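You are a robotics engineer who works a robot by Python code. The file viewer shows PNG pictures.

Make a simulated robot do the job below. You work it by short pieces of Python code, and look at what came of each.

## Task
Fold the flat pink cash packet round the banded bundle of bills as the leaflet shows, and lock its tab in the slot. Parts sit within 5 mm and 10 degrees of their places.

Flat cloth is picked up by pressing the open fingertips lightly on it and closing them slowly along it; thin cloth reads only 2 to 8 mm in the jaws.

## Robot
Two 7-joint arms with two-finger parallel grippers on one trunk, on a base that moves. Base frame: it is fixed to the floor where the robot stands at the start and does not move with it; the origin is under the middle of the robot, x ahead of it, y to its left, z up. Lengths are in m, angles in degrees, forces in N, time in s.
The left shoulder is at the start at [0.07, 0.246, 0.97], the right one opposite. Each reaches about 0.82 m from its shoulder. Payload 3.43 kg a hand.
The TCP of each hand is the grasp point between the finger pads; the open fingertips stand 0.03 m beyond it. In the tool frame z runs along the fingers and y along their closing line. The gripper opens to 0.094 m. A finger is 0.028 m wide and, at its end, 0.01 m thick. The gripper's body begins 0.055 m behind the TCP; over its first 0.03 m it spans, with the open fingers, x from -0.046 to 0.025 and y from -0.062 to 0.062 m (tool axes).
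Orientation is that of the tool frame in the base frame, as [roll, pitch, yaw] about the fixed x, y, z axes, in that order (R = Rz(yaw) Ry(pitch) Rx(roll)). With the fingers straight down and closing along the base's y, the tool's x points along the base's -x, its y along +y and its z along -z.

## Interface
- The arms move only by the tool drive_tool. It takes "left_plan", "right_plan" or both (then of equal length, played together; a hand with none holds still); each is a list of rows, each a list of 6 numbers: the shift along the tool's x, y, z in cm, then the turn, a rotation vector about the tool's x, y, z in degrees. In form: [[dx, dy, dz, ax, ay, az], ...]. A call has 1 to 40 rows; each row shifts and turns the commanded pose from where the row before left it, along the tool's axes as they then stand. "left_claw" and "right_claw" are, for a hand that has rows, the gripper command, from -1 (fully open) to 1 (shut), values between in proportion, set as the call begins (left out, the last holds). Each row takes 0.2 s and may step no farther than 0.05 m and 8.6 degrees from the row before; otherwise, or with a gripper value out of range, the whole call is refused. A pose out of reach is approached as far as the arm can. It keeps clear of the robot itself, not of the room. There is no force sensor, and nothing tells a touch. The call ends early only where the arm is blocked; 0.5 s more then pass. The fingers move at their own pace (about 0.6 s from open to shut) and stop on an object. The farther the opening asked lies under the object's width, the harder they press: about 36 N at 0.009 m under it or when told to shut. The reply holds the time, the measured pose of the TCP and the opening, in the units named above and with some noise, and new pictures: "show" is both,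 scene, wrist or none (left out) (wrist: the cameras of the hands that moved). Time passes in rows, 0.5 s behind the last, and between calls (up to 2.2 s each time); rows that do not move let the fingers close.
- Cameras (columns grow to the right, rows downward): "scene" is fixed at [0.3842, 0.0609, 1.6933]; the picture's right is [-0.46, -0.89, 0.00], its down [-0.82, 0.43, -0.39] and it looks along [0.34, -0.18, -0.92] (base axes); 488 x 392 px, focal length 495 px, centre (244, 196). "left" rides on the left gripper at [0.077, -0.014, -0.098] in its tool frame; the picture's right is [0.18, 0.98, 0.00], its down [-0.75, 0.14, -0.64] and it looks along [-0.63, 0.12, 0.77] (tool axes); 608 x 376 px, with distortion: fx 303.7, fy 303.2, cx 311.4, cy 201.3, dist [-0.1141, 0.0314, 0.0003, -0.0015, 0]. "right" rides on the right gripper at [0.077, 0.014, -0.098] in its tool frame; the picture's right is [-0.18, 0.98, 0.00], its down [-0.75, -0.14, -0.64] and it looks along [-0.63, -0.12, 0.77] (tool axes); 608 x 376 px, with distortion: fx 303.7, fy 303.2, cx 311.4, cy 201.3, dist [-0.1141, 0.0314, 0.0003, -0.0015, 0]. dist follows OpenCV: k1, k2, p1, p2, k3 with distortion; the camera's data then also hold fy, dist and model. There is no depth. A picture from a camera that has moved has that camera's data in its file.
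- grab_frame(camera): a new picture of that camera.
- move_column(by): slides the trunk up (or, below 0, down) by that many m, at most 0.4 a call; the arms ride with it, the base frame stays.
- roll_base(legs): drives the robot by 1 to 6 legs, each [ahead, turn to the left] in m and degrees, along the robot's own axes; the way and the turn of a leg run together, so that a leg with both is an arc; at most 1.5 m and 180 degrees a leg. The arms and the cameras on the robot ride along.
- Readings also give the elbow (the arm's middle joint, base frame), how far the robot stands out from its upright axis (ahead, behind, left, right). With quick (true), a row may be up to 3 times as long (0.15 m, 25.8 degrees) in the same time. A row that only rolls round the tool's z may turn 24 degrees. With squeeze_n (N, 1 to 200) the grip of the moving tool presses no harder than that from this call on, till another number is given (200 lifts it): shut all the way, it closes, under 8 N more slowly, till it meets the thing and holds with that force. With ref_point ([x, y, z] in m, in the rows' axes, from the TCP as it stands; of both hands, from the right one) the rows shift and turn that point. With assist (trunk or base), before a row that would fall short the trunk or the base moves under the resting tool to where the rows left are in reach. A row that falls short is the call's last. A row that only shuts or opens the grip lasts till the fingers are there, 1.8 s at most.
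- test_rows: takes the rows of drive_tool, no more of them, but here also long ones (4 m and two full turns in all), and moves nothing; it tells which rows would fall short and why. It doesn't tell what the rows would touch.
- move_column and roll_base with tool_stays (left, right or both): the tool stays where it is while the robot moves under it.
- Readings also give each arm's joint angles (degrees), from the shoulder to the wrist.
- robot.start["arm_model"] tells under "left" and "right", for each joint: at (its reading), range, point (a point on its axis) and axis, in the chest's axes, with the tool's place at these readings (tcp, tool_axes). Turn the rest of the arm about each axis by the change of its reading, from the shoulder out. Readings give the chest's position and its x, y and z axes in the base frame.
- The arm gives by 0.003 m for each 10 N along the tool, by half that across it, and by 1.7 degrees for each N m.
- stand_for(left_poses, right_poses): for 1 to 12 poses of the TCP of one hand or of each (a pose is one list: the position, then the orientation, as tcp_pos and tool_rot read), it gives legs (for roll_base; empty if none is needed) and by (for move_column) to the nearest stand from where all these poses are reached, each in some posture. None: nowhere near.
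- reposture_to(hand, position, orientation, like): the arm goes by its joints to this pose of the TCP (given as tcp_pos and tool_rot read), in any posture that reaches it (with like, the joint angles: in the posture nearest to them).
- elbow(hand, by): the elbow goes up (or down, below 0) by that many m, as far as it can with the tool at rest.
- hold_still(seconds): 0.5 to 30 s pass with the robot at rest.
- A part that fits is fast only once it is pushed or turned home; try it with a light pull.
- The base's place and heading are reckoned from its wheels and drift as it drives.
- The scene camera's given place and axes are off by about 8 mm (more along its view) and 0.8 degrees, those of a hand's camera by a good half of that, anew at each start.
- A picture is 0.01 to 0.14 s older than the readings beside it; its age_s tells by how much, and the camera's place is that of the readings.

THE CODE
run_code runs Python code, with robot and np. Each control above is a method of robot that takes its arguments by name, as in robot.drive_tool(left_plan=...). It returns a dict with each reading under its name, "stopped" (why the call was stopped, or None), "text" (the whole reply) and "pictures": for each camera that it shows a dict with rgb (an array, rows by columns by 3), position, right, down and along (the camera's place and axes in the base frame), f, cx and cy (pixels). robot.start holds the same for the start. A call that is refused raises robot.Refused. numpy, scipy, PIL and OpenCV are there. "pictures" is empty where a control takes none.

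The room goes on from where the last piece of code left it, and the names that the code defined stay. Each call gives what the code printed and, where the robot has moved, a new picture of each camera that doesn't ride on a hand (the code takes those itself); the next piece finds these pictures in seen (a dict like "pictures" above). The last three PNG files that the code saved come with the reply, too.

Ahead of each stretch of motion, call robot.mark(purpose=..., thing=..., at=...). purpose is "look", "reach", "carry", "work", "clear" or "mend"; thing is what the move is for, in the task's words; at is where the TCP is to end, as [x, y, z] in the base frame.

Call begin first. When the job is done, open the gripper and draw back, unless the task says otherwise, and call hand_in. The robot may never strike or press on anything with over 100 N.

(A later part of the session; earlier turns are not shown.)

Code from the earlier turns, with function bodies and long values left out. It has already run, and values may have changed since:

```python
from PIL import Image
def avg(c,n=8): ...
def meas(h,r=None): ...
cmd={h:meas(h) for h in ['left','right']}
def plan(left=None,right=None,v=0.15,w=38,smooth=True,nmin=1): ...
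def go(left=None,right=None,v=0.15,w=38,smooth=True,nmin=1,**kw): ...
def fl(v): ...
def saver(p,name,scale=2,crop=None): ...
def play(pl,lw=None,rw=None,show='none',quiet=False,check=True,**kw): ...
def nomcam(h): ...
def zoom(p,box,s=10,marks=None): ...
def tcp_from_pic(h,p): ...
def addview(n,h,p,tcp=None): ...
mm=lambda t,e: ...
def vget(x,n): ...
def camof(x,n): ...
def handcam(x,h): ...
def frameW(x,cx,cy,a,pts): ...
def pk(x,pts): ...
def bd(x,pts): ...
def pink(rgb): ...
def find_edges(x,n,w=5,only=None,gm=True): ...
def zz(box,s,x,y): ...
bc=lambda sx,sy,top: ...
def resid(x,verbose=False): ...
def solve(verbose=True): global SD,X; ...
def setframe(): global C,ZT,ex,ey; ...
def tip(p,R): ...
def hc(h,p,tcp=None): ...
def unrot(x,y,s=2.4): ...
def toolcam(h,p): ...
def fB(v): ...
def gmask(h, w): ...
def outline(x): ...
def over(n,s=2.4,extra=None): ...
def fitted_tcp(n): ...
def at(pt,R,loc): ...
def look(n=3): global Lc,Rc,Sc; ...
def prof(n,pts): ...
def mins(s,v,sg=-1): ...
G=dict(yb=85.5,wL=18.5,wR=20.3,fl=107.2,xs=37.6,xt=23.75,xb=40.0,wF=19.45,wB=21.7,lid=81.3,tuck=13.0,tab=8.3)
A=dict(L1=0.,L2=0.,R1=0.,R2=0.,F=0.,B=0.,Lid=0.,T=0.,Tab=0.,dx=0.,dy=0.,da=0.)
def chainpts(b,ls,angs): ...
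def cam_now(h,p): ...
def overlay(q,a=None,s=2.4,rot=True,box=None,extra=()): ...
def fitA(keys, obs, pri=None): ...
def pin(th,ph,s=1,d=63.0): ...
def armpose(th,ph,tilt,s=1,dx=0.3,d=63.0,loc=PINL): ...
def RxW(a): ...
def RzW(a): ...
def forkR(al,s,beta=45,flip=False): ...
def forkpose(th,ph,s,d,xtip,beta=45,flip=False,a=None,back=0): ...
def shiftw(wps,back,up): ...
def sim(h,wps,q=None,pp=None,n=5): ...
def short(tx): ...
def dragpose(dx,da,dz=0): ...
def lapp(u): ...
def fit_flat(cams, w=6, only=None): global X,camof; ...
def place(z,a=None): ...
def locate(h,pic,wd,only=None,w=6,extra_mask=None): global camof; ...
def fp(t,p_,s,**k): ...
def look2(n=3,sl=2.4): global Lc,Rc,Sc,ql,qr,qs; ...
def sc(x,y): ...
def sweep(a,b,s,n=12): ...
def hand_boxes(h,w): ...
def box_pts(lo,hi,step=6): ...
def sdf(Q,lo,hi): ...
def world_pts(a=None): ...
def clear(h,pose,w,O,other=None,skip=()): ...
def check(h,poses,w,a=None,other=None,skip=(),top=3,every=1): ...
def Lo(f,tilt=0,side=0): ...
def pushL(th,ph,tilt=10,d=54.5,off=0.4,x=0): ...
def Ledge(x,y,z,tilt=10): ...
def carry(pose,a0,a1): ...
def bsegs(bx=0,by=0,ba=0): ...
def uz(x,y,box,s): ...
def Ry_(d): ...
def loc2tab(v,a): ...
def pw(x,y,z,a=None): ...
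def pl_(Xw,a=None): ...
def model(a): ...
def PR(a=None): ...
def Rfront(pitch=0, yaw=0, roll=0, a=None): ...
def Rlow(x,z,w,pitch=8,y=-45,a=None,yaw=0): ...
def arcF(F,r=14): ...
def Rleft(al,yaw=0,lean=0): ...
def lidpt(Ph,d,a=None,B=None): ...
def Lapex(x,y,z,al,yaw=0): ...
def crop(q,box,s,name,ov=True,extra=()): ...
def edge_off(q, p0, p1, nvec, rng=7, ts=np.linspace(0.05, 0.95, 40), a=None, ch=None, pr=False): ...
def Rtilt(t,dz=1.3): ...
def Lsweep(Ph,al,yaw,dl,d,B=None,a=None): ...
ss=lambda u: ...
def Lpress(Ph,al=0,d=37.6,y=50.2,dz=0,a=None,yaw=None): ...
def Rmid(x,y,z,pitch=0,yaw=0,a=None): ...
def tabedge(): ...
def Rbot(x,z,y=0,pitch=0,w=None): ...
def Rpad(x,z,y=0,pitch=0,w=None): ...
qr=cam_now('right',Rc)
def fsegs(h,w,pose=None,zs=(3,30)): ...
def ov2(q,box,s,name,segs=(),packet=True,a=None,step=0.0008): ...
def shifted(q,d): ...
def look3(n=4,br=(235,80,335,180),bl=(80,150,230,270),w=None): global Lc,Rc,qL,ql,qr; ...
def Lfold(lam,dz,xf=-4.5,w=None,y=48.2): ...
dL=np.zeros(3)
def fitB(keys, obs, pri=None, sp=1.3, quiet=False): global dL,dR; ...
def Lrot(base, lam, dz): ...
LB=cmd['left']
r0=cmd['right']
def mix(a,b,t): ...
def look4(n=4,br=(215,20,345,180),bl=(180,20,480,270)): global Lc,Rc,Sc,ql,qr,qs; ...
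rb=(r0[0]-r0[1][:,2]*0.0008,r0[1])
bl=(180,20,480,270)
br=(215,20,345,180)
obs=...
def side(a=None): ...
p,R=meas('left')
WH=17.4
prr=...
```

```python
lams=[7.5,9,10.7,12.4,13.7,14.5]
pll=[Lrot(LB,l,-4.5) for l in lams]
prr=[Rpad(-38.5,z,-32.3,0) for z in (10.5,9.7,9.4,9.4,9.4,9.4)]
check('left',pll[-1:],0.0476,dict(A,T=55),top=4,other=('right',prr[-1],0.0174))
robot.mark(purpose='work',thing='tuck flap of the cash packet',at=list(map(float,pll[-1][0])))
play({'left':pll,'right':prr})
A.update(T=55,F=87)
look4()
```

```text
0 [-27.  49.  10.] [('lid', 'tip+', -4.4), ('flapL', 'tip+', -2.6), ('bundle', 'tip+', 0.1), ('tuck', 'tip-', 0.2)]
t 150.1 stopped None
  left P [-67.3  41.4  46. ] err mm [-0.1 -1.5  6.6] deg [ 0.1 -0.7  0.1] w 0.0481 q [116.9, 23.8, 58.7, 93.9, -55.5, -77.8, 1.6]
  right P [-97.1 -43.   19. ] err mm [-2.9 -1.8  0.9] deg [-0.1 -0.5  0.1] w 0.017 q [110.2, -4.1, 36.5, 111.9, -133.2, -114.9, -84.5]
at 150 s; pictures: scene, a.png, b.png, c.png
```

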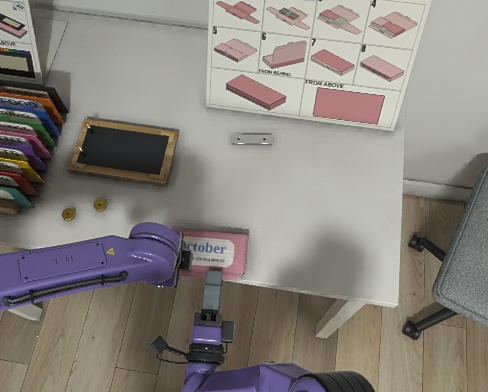

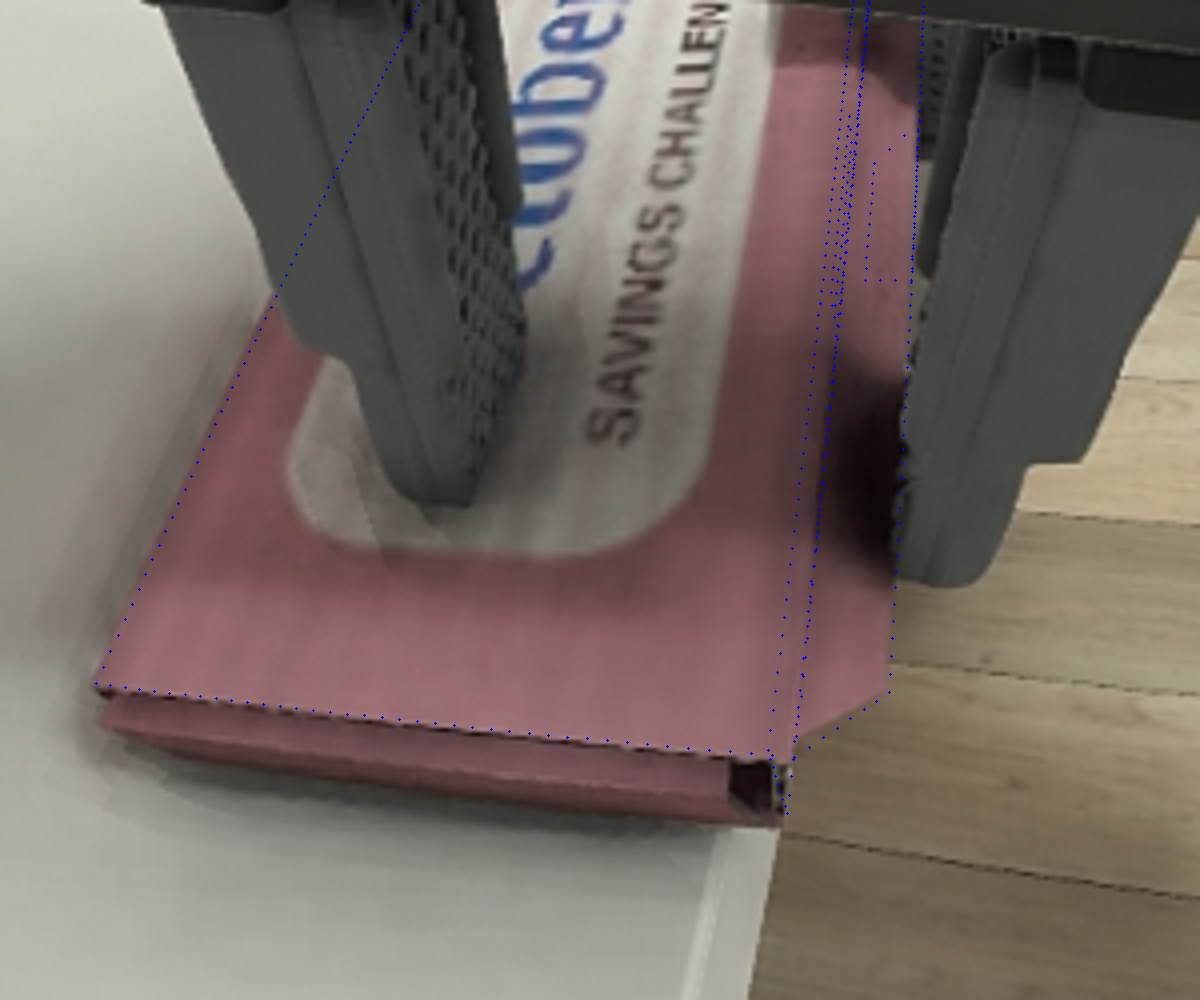

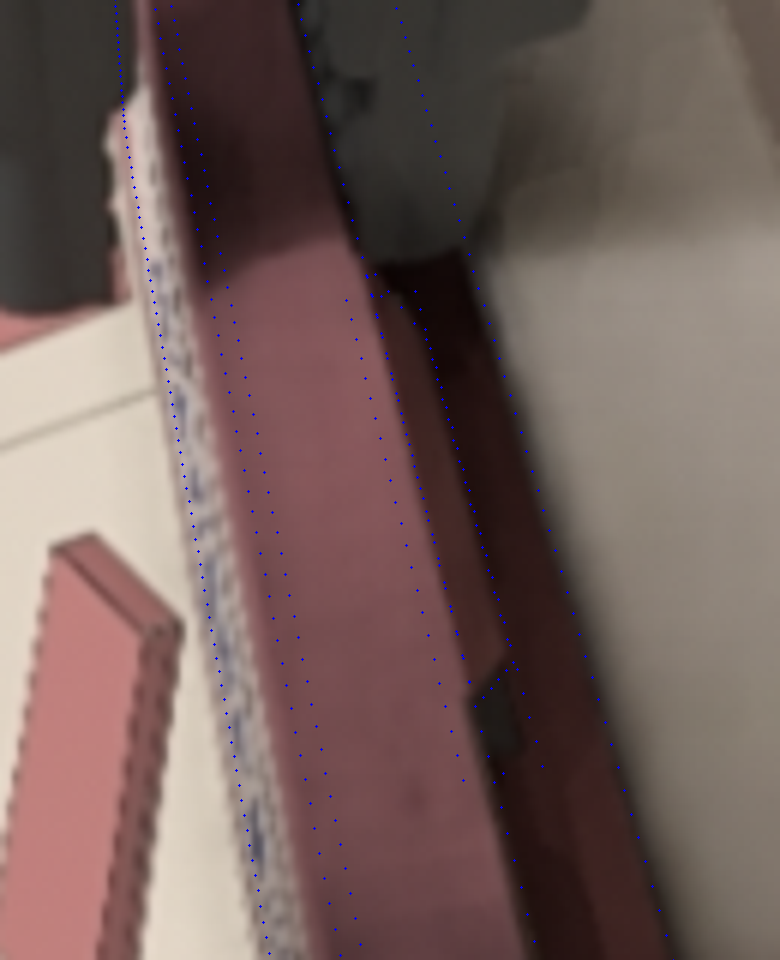

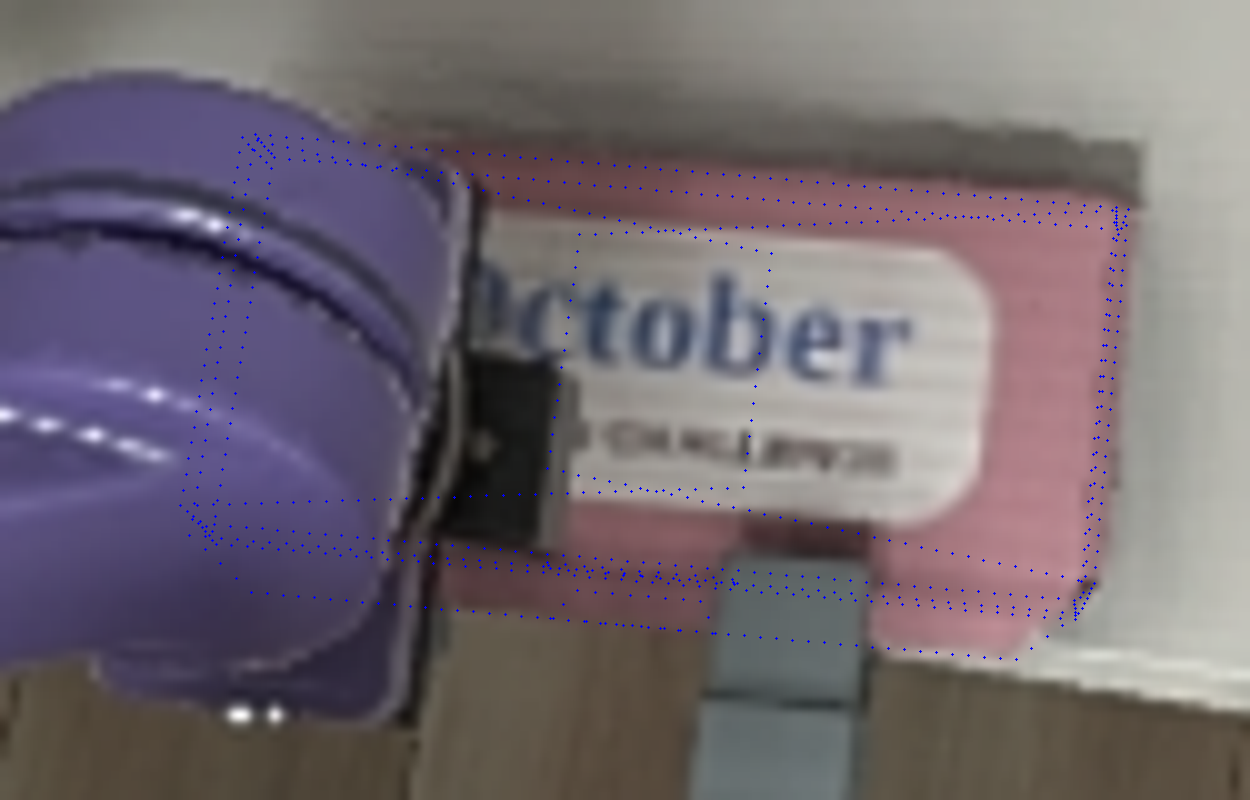

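```python
WH=17.0
wp1=[Rpad(-46,9.4,-32.3),Rpad(-54.5,9.8,-31),Rpad(-56,13.5,-22),Rpad(-54,15.3,-9),Rpad(-50.5,15.3,-6)]
pr1=plan(right=wp1,v=0.04)['right']
check('right',pr1,WH/1000,dict(A,F=77),top=3,other=('left',cmd['left'],0.048))
print(clear('right',Rpad(-40,13,-6),WH/1000,{},other=('left',cmd['left'],0.048)))
robot.mark(purpose='reach',thing='tuck flap of the cash packet',at=list(map(float,pr1[-1][0])))
play({'right':pr1})
A.update(F=77)
look4(br=(215,50,345,200))
```

```text
0 [-41. -32.  18.] [('front', 'tip-', -0.6), ('table', 'tip-', -0.2), ('tuck', 'tip-', 1.4)]
1 [-46. -32.  18.] [('tuck', 'tip-', 1.5), ('tab', 'tip-', 2.7), ('table', 'tip-', 3.9)]
2 [-54. -32.  18.] [('tuck', 'tip-', 2.5), ('tab', 'tip-', 3.1), ('lid', 'tip+', 10.8)]
3 [-56. -26.  21.] [('tuck', 'tip-', 4.5), ('tab', 'tip-', 4.5), ('front', 'tip-', 12.8)]
4 [-56. -19.  23.] [('tuck', 'tip-', 4.8), ('tab', 'tip-', 4.8), ('front', 'tip-', 12.6)]
5 [-55. -12.  24.] [('tuck', 'tip-', 4.2), ('tab', 'tip-', 4.2), ('front', 'tip-', 11.8)]
6 [-52.  -8.  24.] [('tuck', 'tip-', 1.2), ('tab', 'tip-', 1.2), ('front', 'tip-', 8.8)]
7 [-50.  -6.  24.] [('tuck', 'tip-', -0.8), ('tab', 'tip-', -0.8), ('front', 'tip-', 6.9)]
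{'nuts': (np.float64(210.51828480797005), 'tip-'), 'board': (np.float64(185.899039922876), 'tip-'), 'posts': (np.float64(345.50611132495084), 'tip+'), 'rack': (np.float64(314.3324033172641), 'cam'), 'bracket': (np.float64(282.07448265252907), 'tip-'), 'other': (np.float64(19.761079751674274), 'body'), 'table': (np.float64(3.2999999999999696), 'tip-')}
t 152.8 stopped None
  right P [-110.9  -17.4   25.2] err mm [-2.1 -1.2  1.4] deg [-0.2 -0.4  0.1] w 0.0171 q [109.6, -6.1, 40.3, 111.5, -129.4, -117.6, -86.0]
at 153 s; pictures: scene, a.png, b.png, c.png
```

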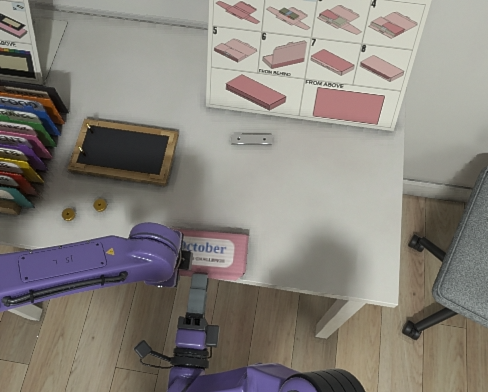

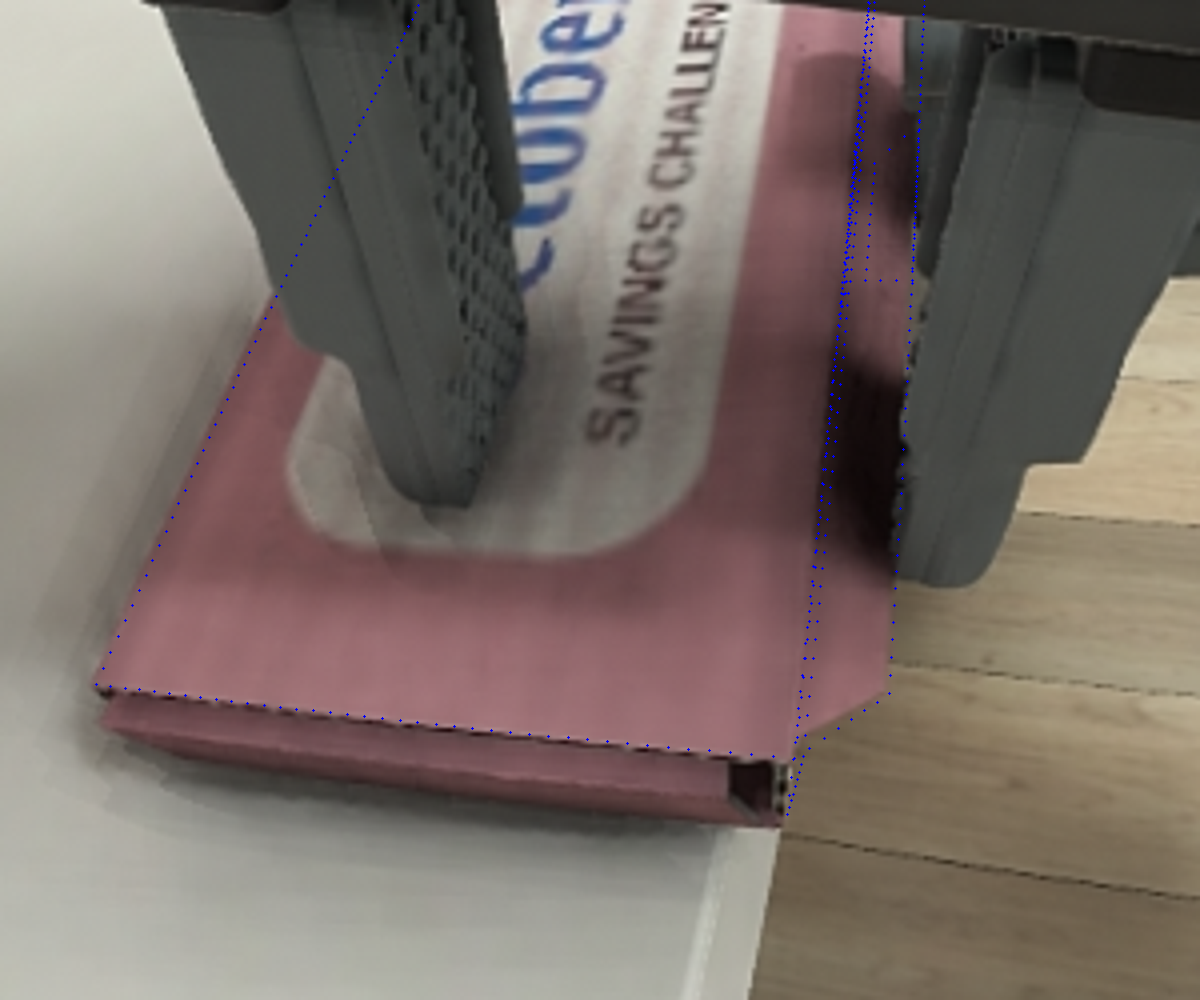

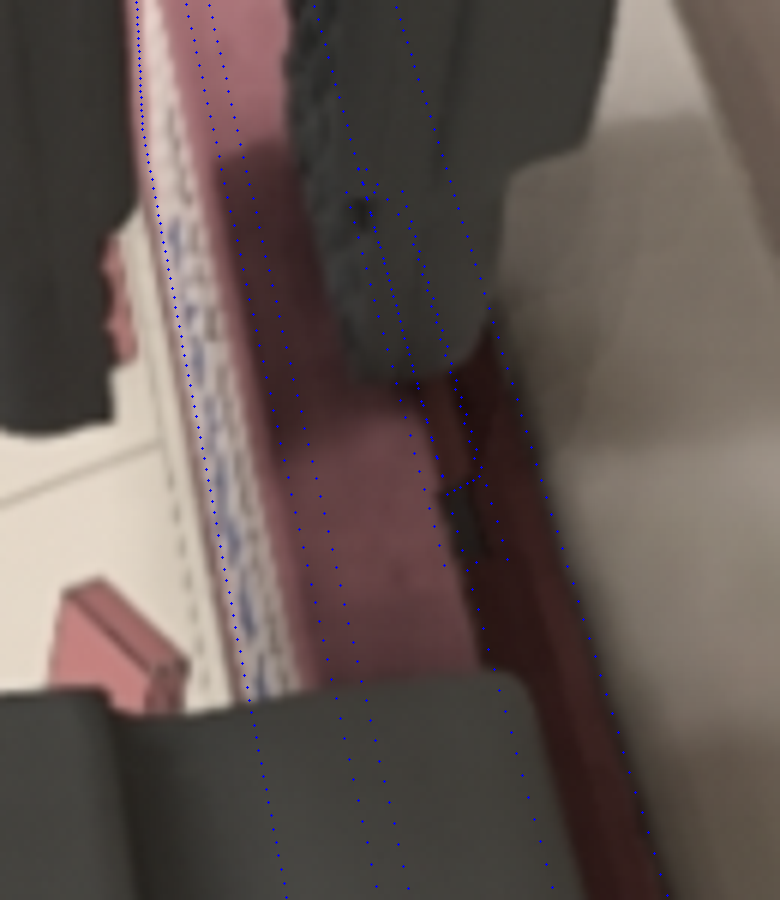

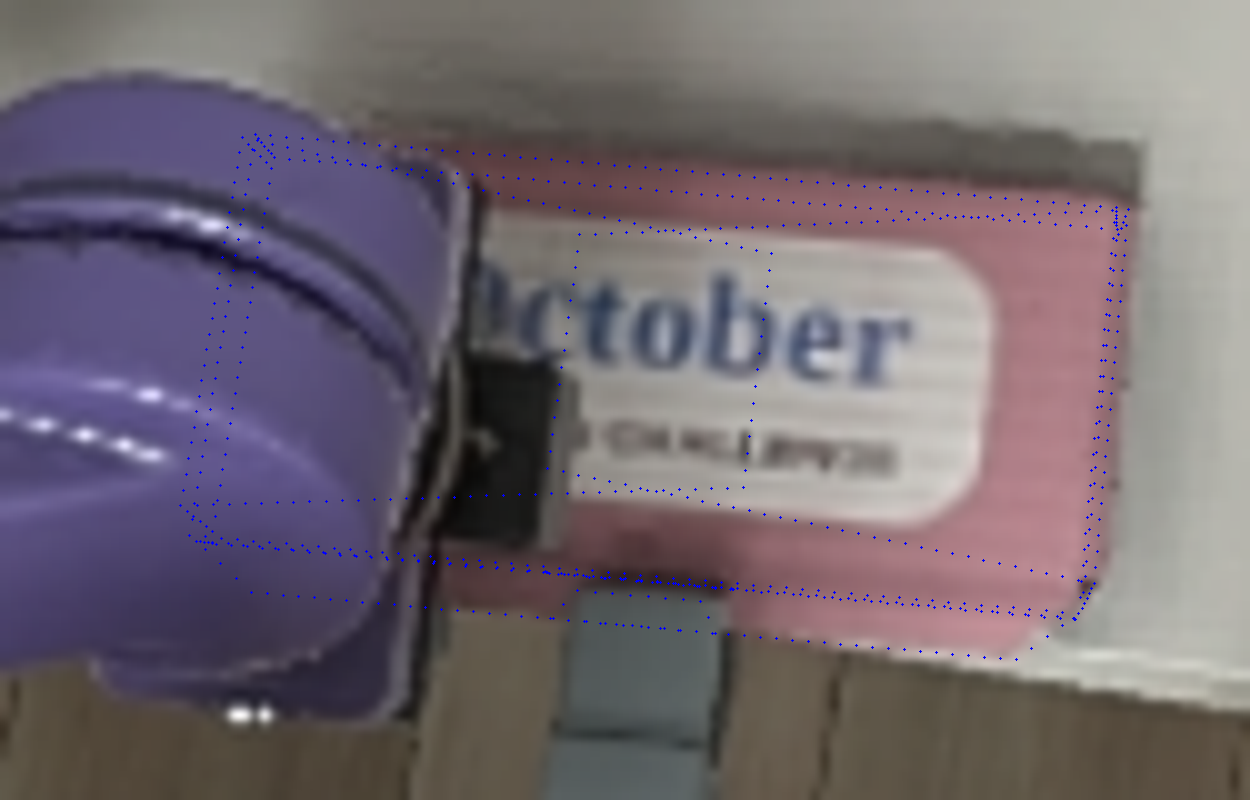

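```python
wp=[Rpad(-48.5,14.6,-6),Rpad(-46.5,13.9,-6),Rpad(-45,13.5,-6)]
robot.mark(purpose='work',thing='tab of the cash packet',at=list(map(float,wp[-1][0])))
play({'right':wp})
A.update(T=72,F=85)
look4(br=(240,90,320,170))
ov2(qr,(240,90,320,170),12,'b.png',step=0.0015)
def raw(q,box,s,name,gain=1.0,gam=1.0):
    im=np.array(Image.fromarray(q['rgb']).crop(box).resize((int((box[2]-box[0])*s),int((box[3]-box[1])*s)),Image.BICUBIC)).astype(float)
    Image.fromarray(np.ascontiguousarray((255*np.clip(im/255*gain,0,1)**gam).astype(np.uint8)[::-1,::-1])).save(name)
Rc=avg('right',10);qr=cam_now('right',Rc);raw(qr,(240,90,320,170),12,'c.png',2.2,0.8)
```

```text
t 153.7 stopped None
  right P [-107.3  -16.2   22.2] err mm [-4.  -0.6  0.2] deg [-0.1 -0.3  0.2] w 0.0172 q [109.5, -6.6, 39.8, 110.5, -129.9, -116.4, -86.2]
at 154 s; pictures: scene, a.png, b.png, c.png
```

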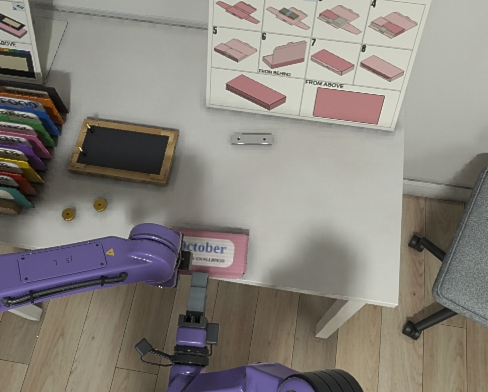

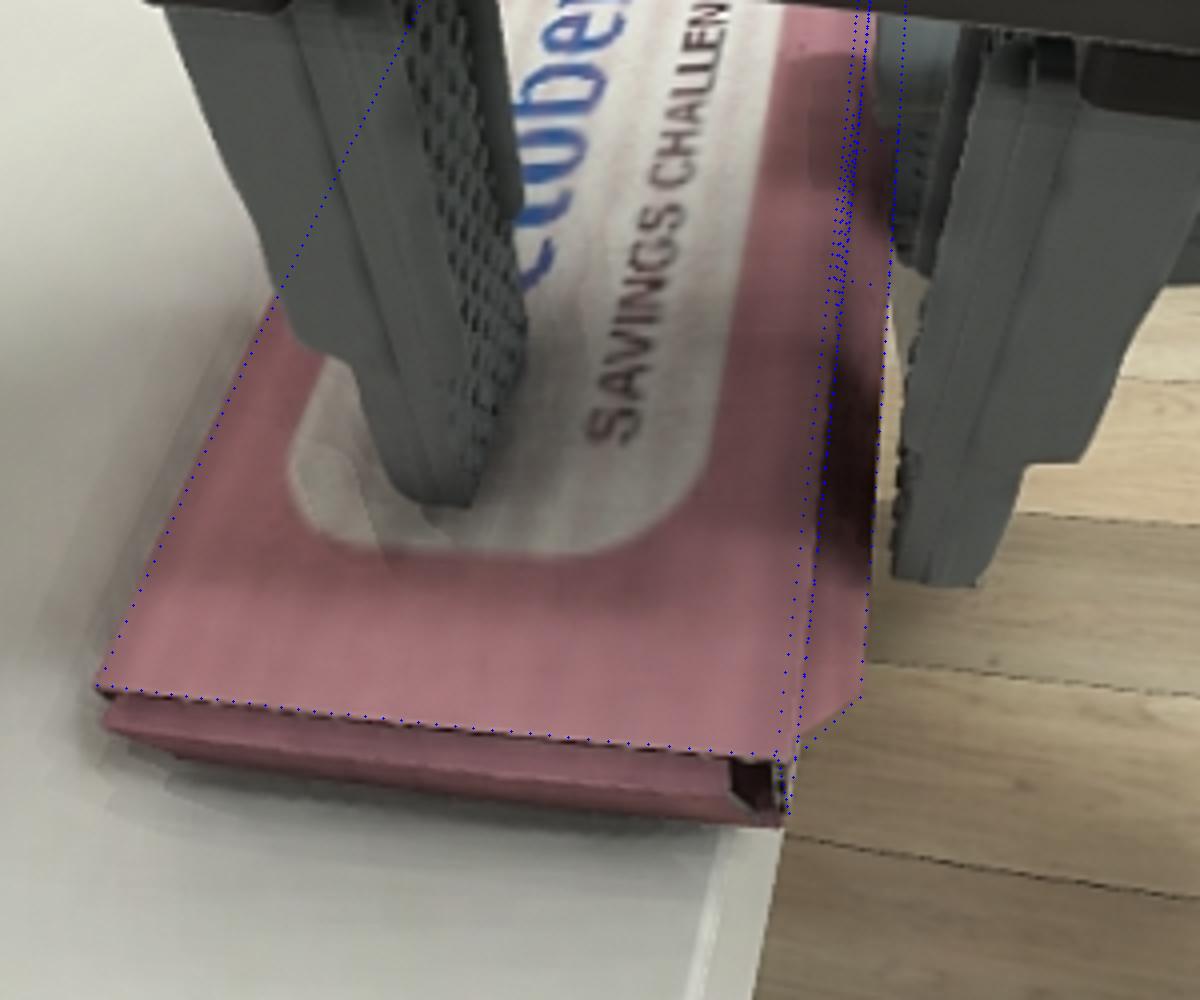

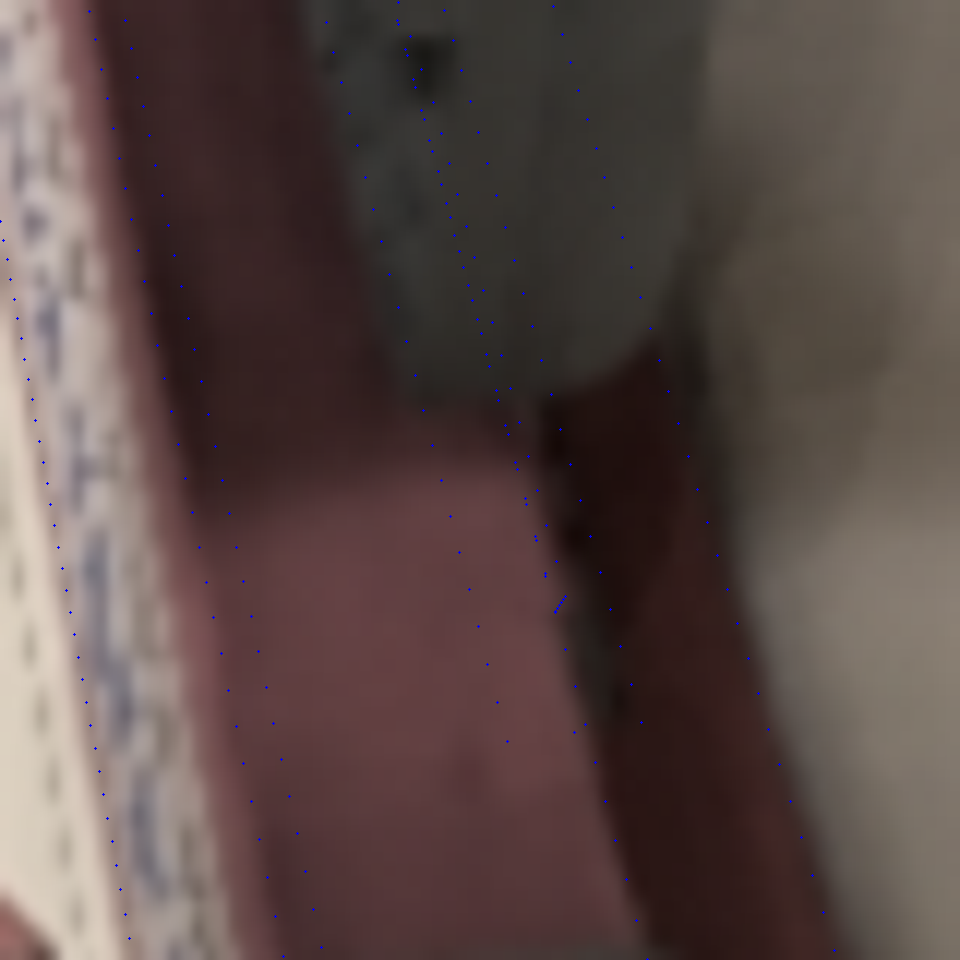

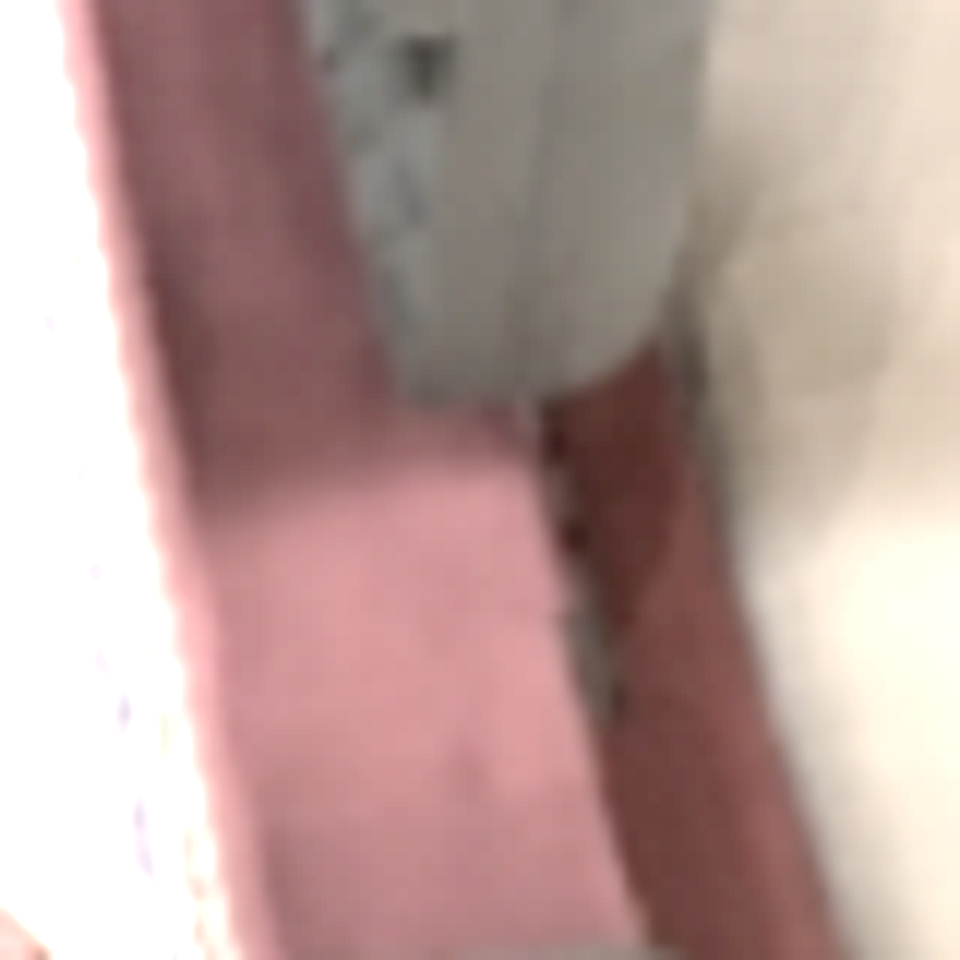

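```python
wp=[Rpad(-43.3,13.1,-6),Rpad(-41.3,12.7,-6),Rpad(-39.8,12.5,-6),Rpad(-39.0,12.5,-6)]
robot.mark(purpose='work',thing='tab of the cash packet',at=list(map(float,wp[-1][0])))
play({'right':wp})
A.update(T=90,F=85)
look4(br=(240,90,320,170))
Rc=avg('right',10);qr=cam_now('right',Rc);ov2(qr,(240,90,320,170),12,'b.png',step=0.0015);raw(qr,(240,90,320,170),12,'c.png',2.2,0.8)
```

```text
t 154.7 stopped None
  right P [-102.9  -15.4   20.9] err mm [-5.6 -0.3 -0.1] deg [-0.1 -0.3  0.1] w 0.0171 q [109.7, -6.9, 39.3, 109.7, -130.5, -115.0, -86.5]
at 155 s; pictures: scene, a.png, b.png, c.png
```

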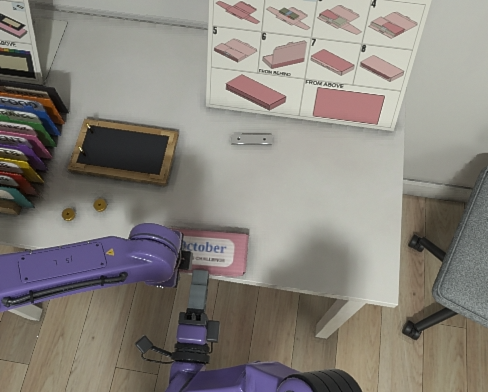

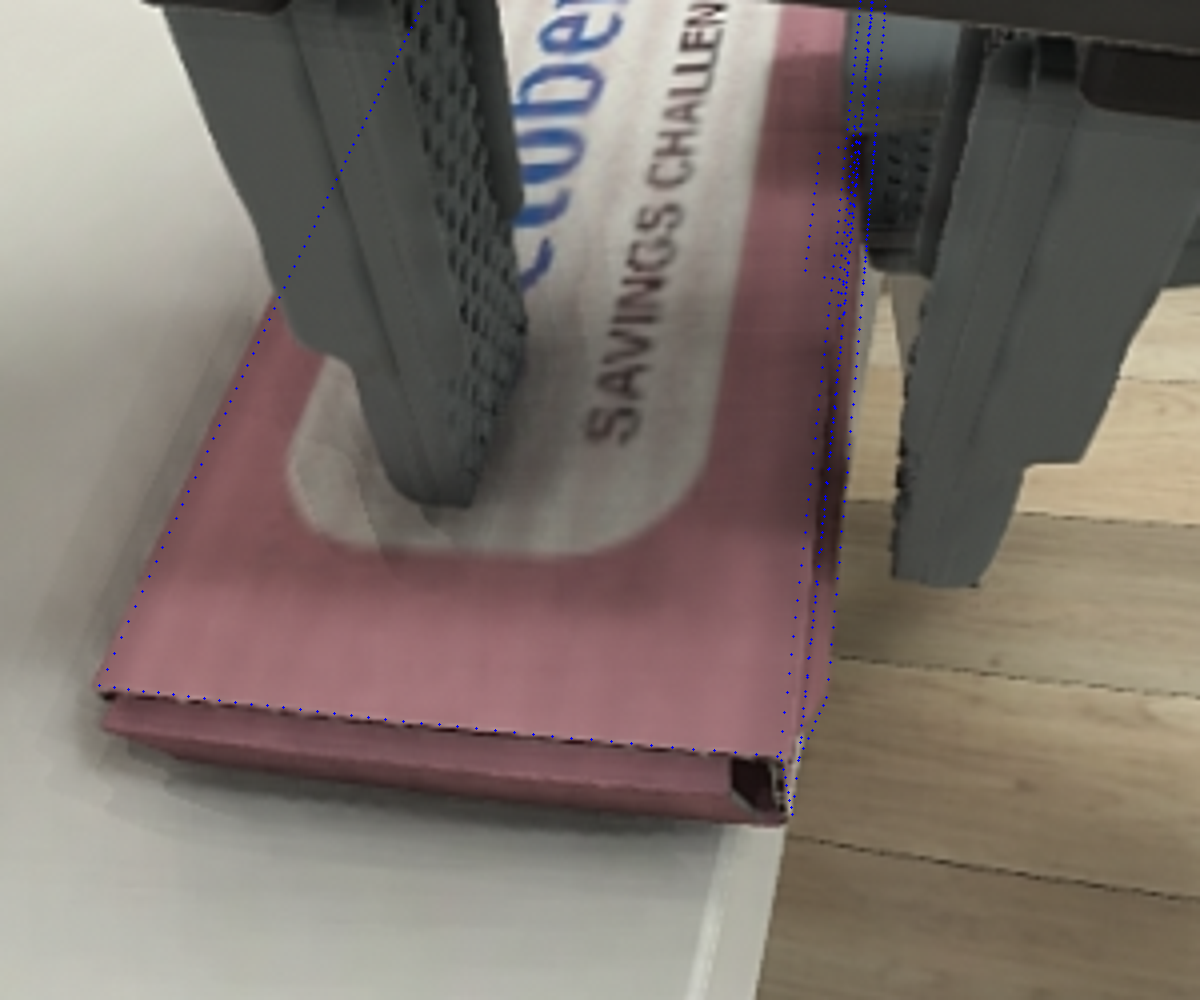

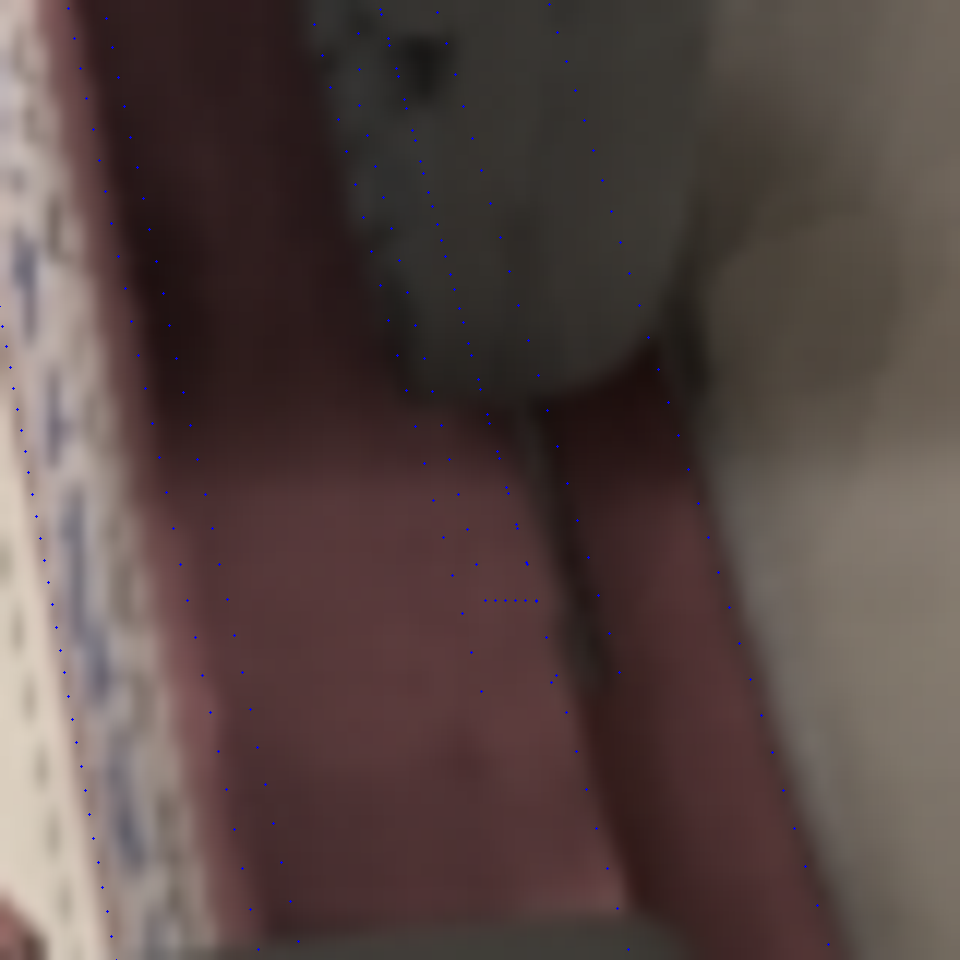

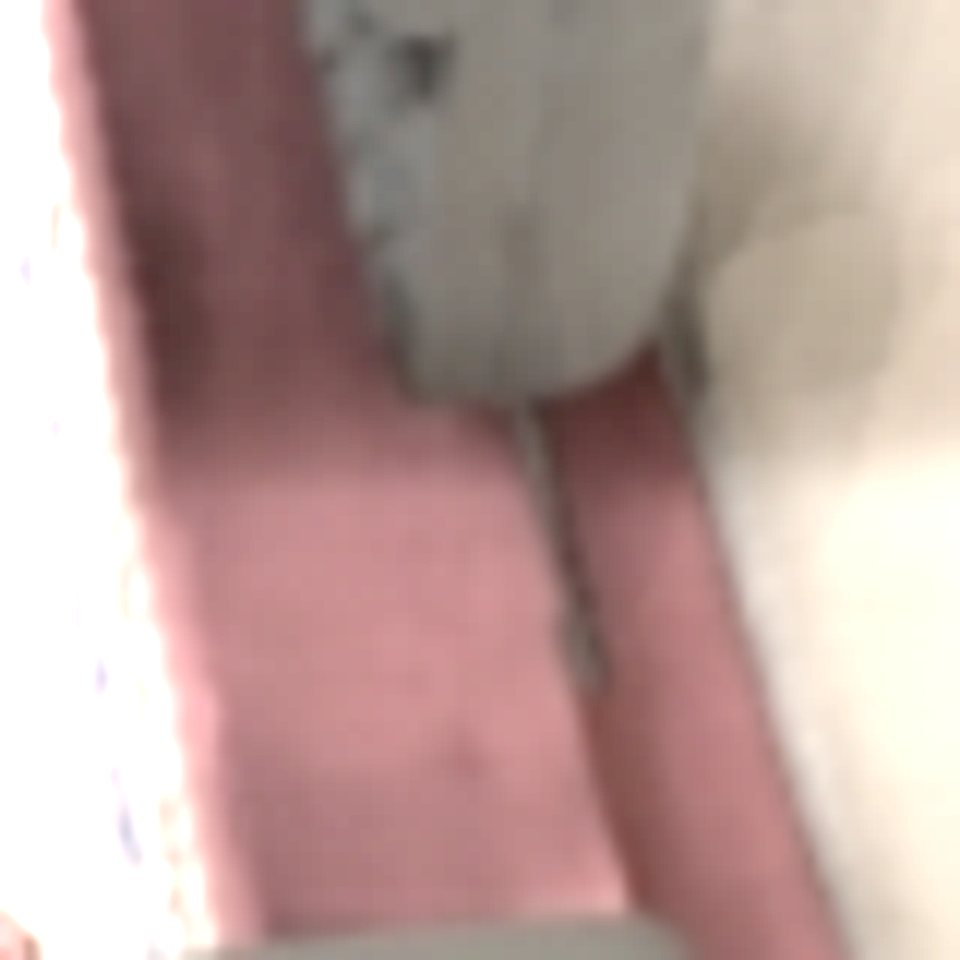

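```python
wp=[Rpad(-42,12.6,-6),Rpad(-45,12.8,-6),Rpad(-47,13,-6)]
robot.mark(purpose='work',thing='tab of the cash packet',at=list(map(float,wp[-1][0])))
play({'right':wp})
look4(br=(240,90,320,170))
Rc=avg('right',10);qr=cam_now('right',Rc);ov2(qr,(240,90,320,170),12,'b.png',step=0.0015);raw(qr,(240,90,320,170),12,'c.png',2.2,0.8)
```

```text
t 156.5 stopped None
  right P [-107.5  -18.1   20.6] err mm [-2.2 -2.3 -0.9] deg [-0.2 -0.3  0.2] w 0.0173 q [108.7, -6.1, 39.8, 110.5, -130.4, -117.1, -86.1]
at 156 s; pictures: scene, a.png, b.png, c.png
```

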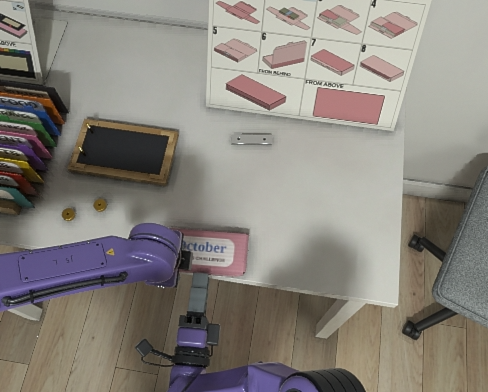

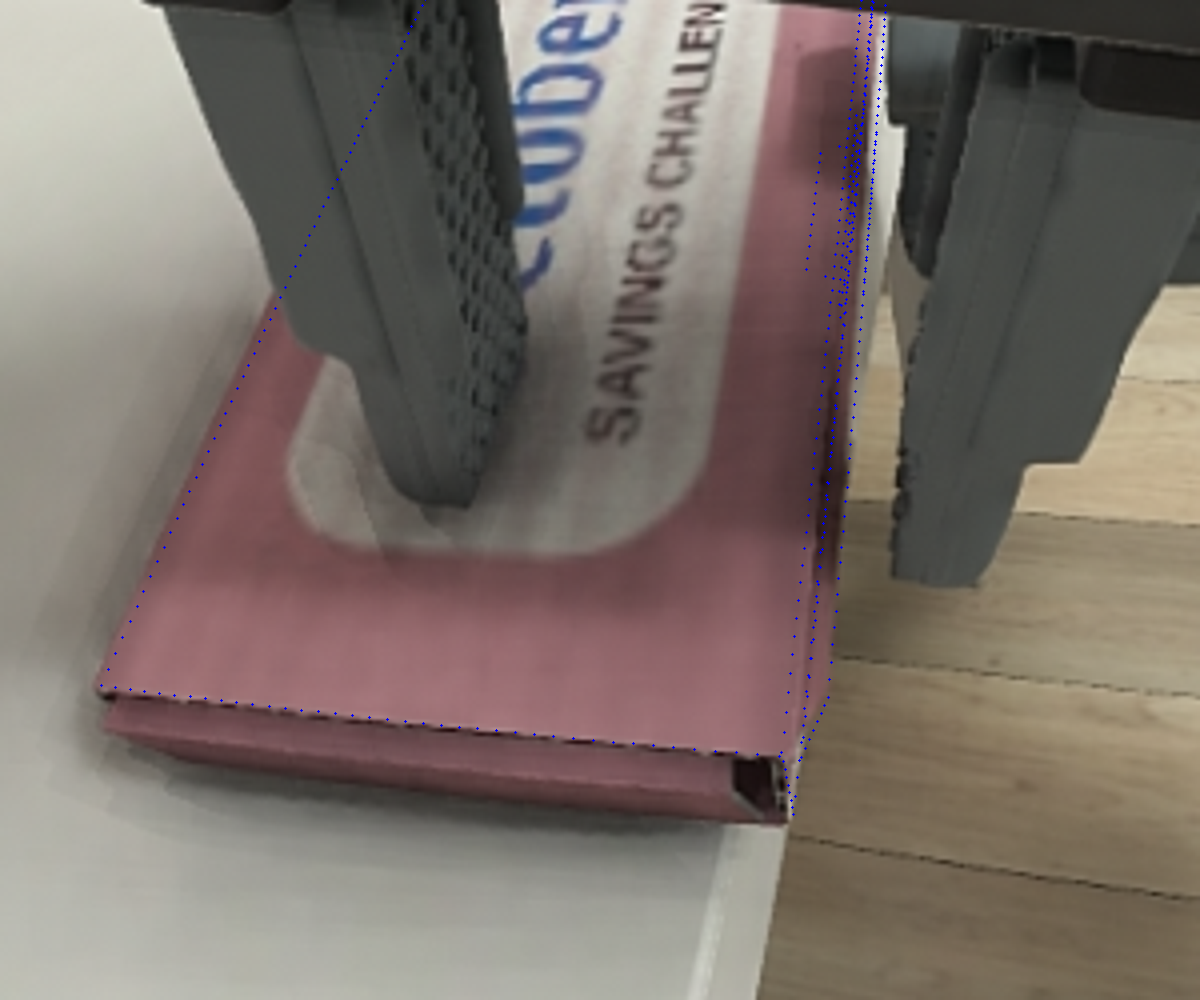

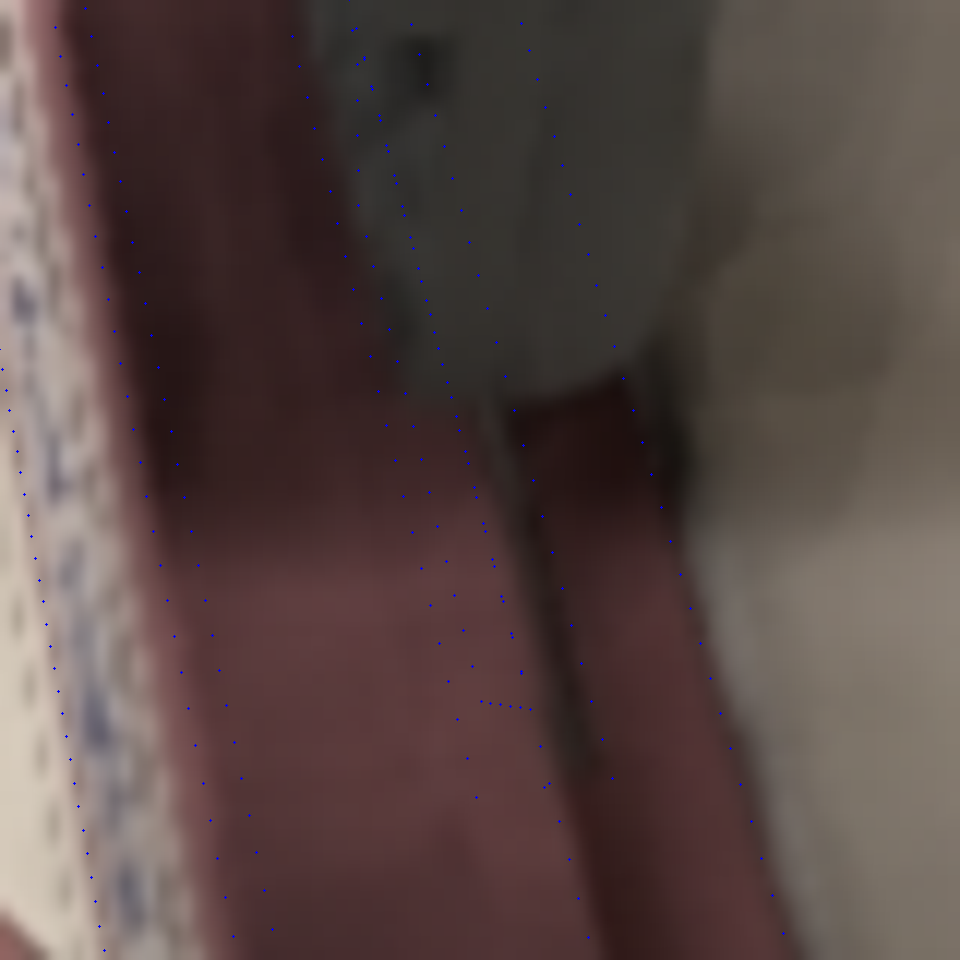

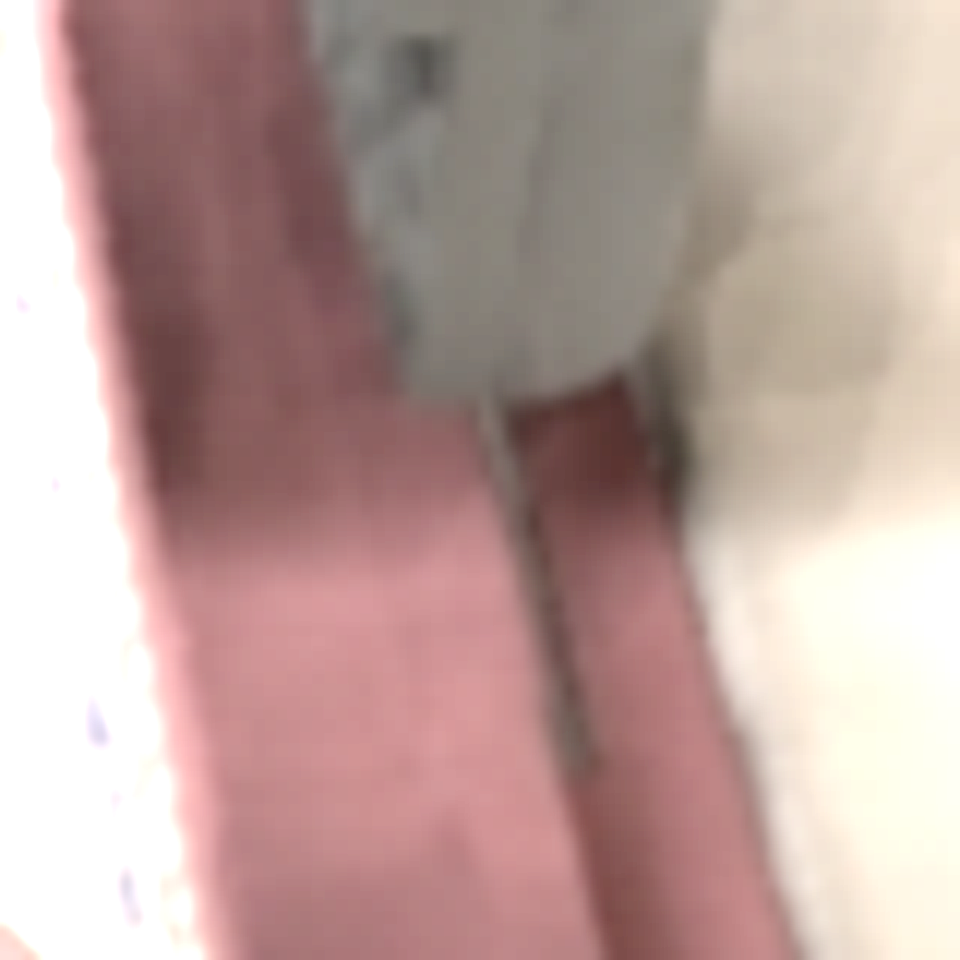

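```python
p,R=cmd['left']
wp=[(p+[0,0,z/1000],R) for z in (3,8,14,19)]
robot.mark(purpose='clear',thing='lid of the cash packet',at=list(map(float,wp[-1][0])))
play({'left':wp})
look4(bl=(180,0,480,270))
Image.fromarray(qr['rgb']).rotate(180).resize((1216,752),Image.BICUBIC).save('b.png')
```

```text
t 157.9 stopped None
  left P [-67.1  42.6  60. ] err mm [ 0.1 -0.3  1.6] deg [ 0. -0. -0.] w 0.0472 q [117.9, 24.3, 59.9, 93.4, -52.8, -80.3, 1.0]
at 158 s; pictures: scene, a.png, c.png, b.png
```

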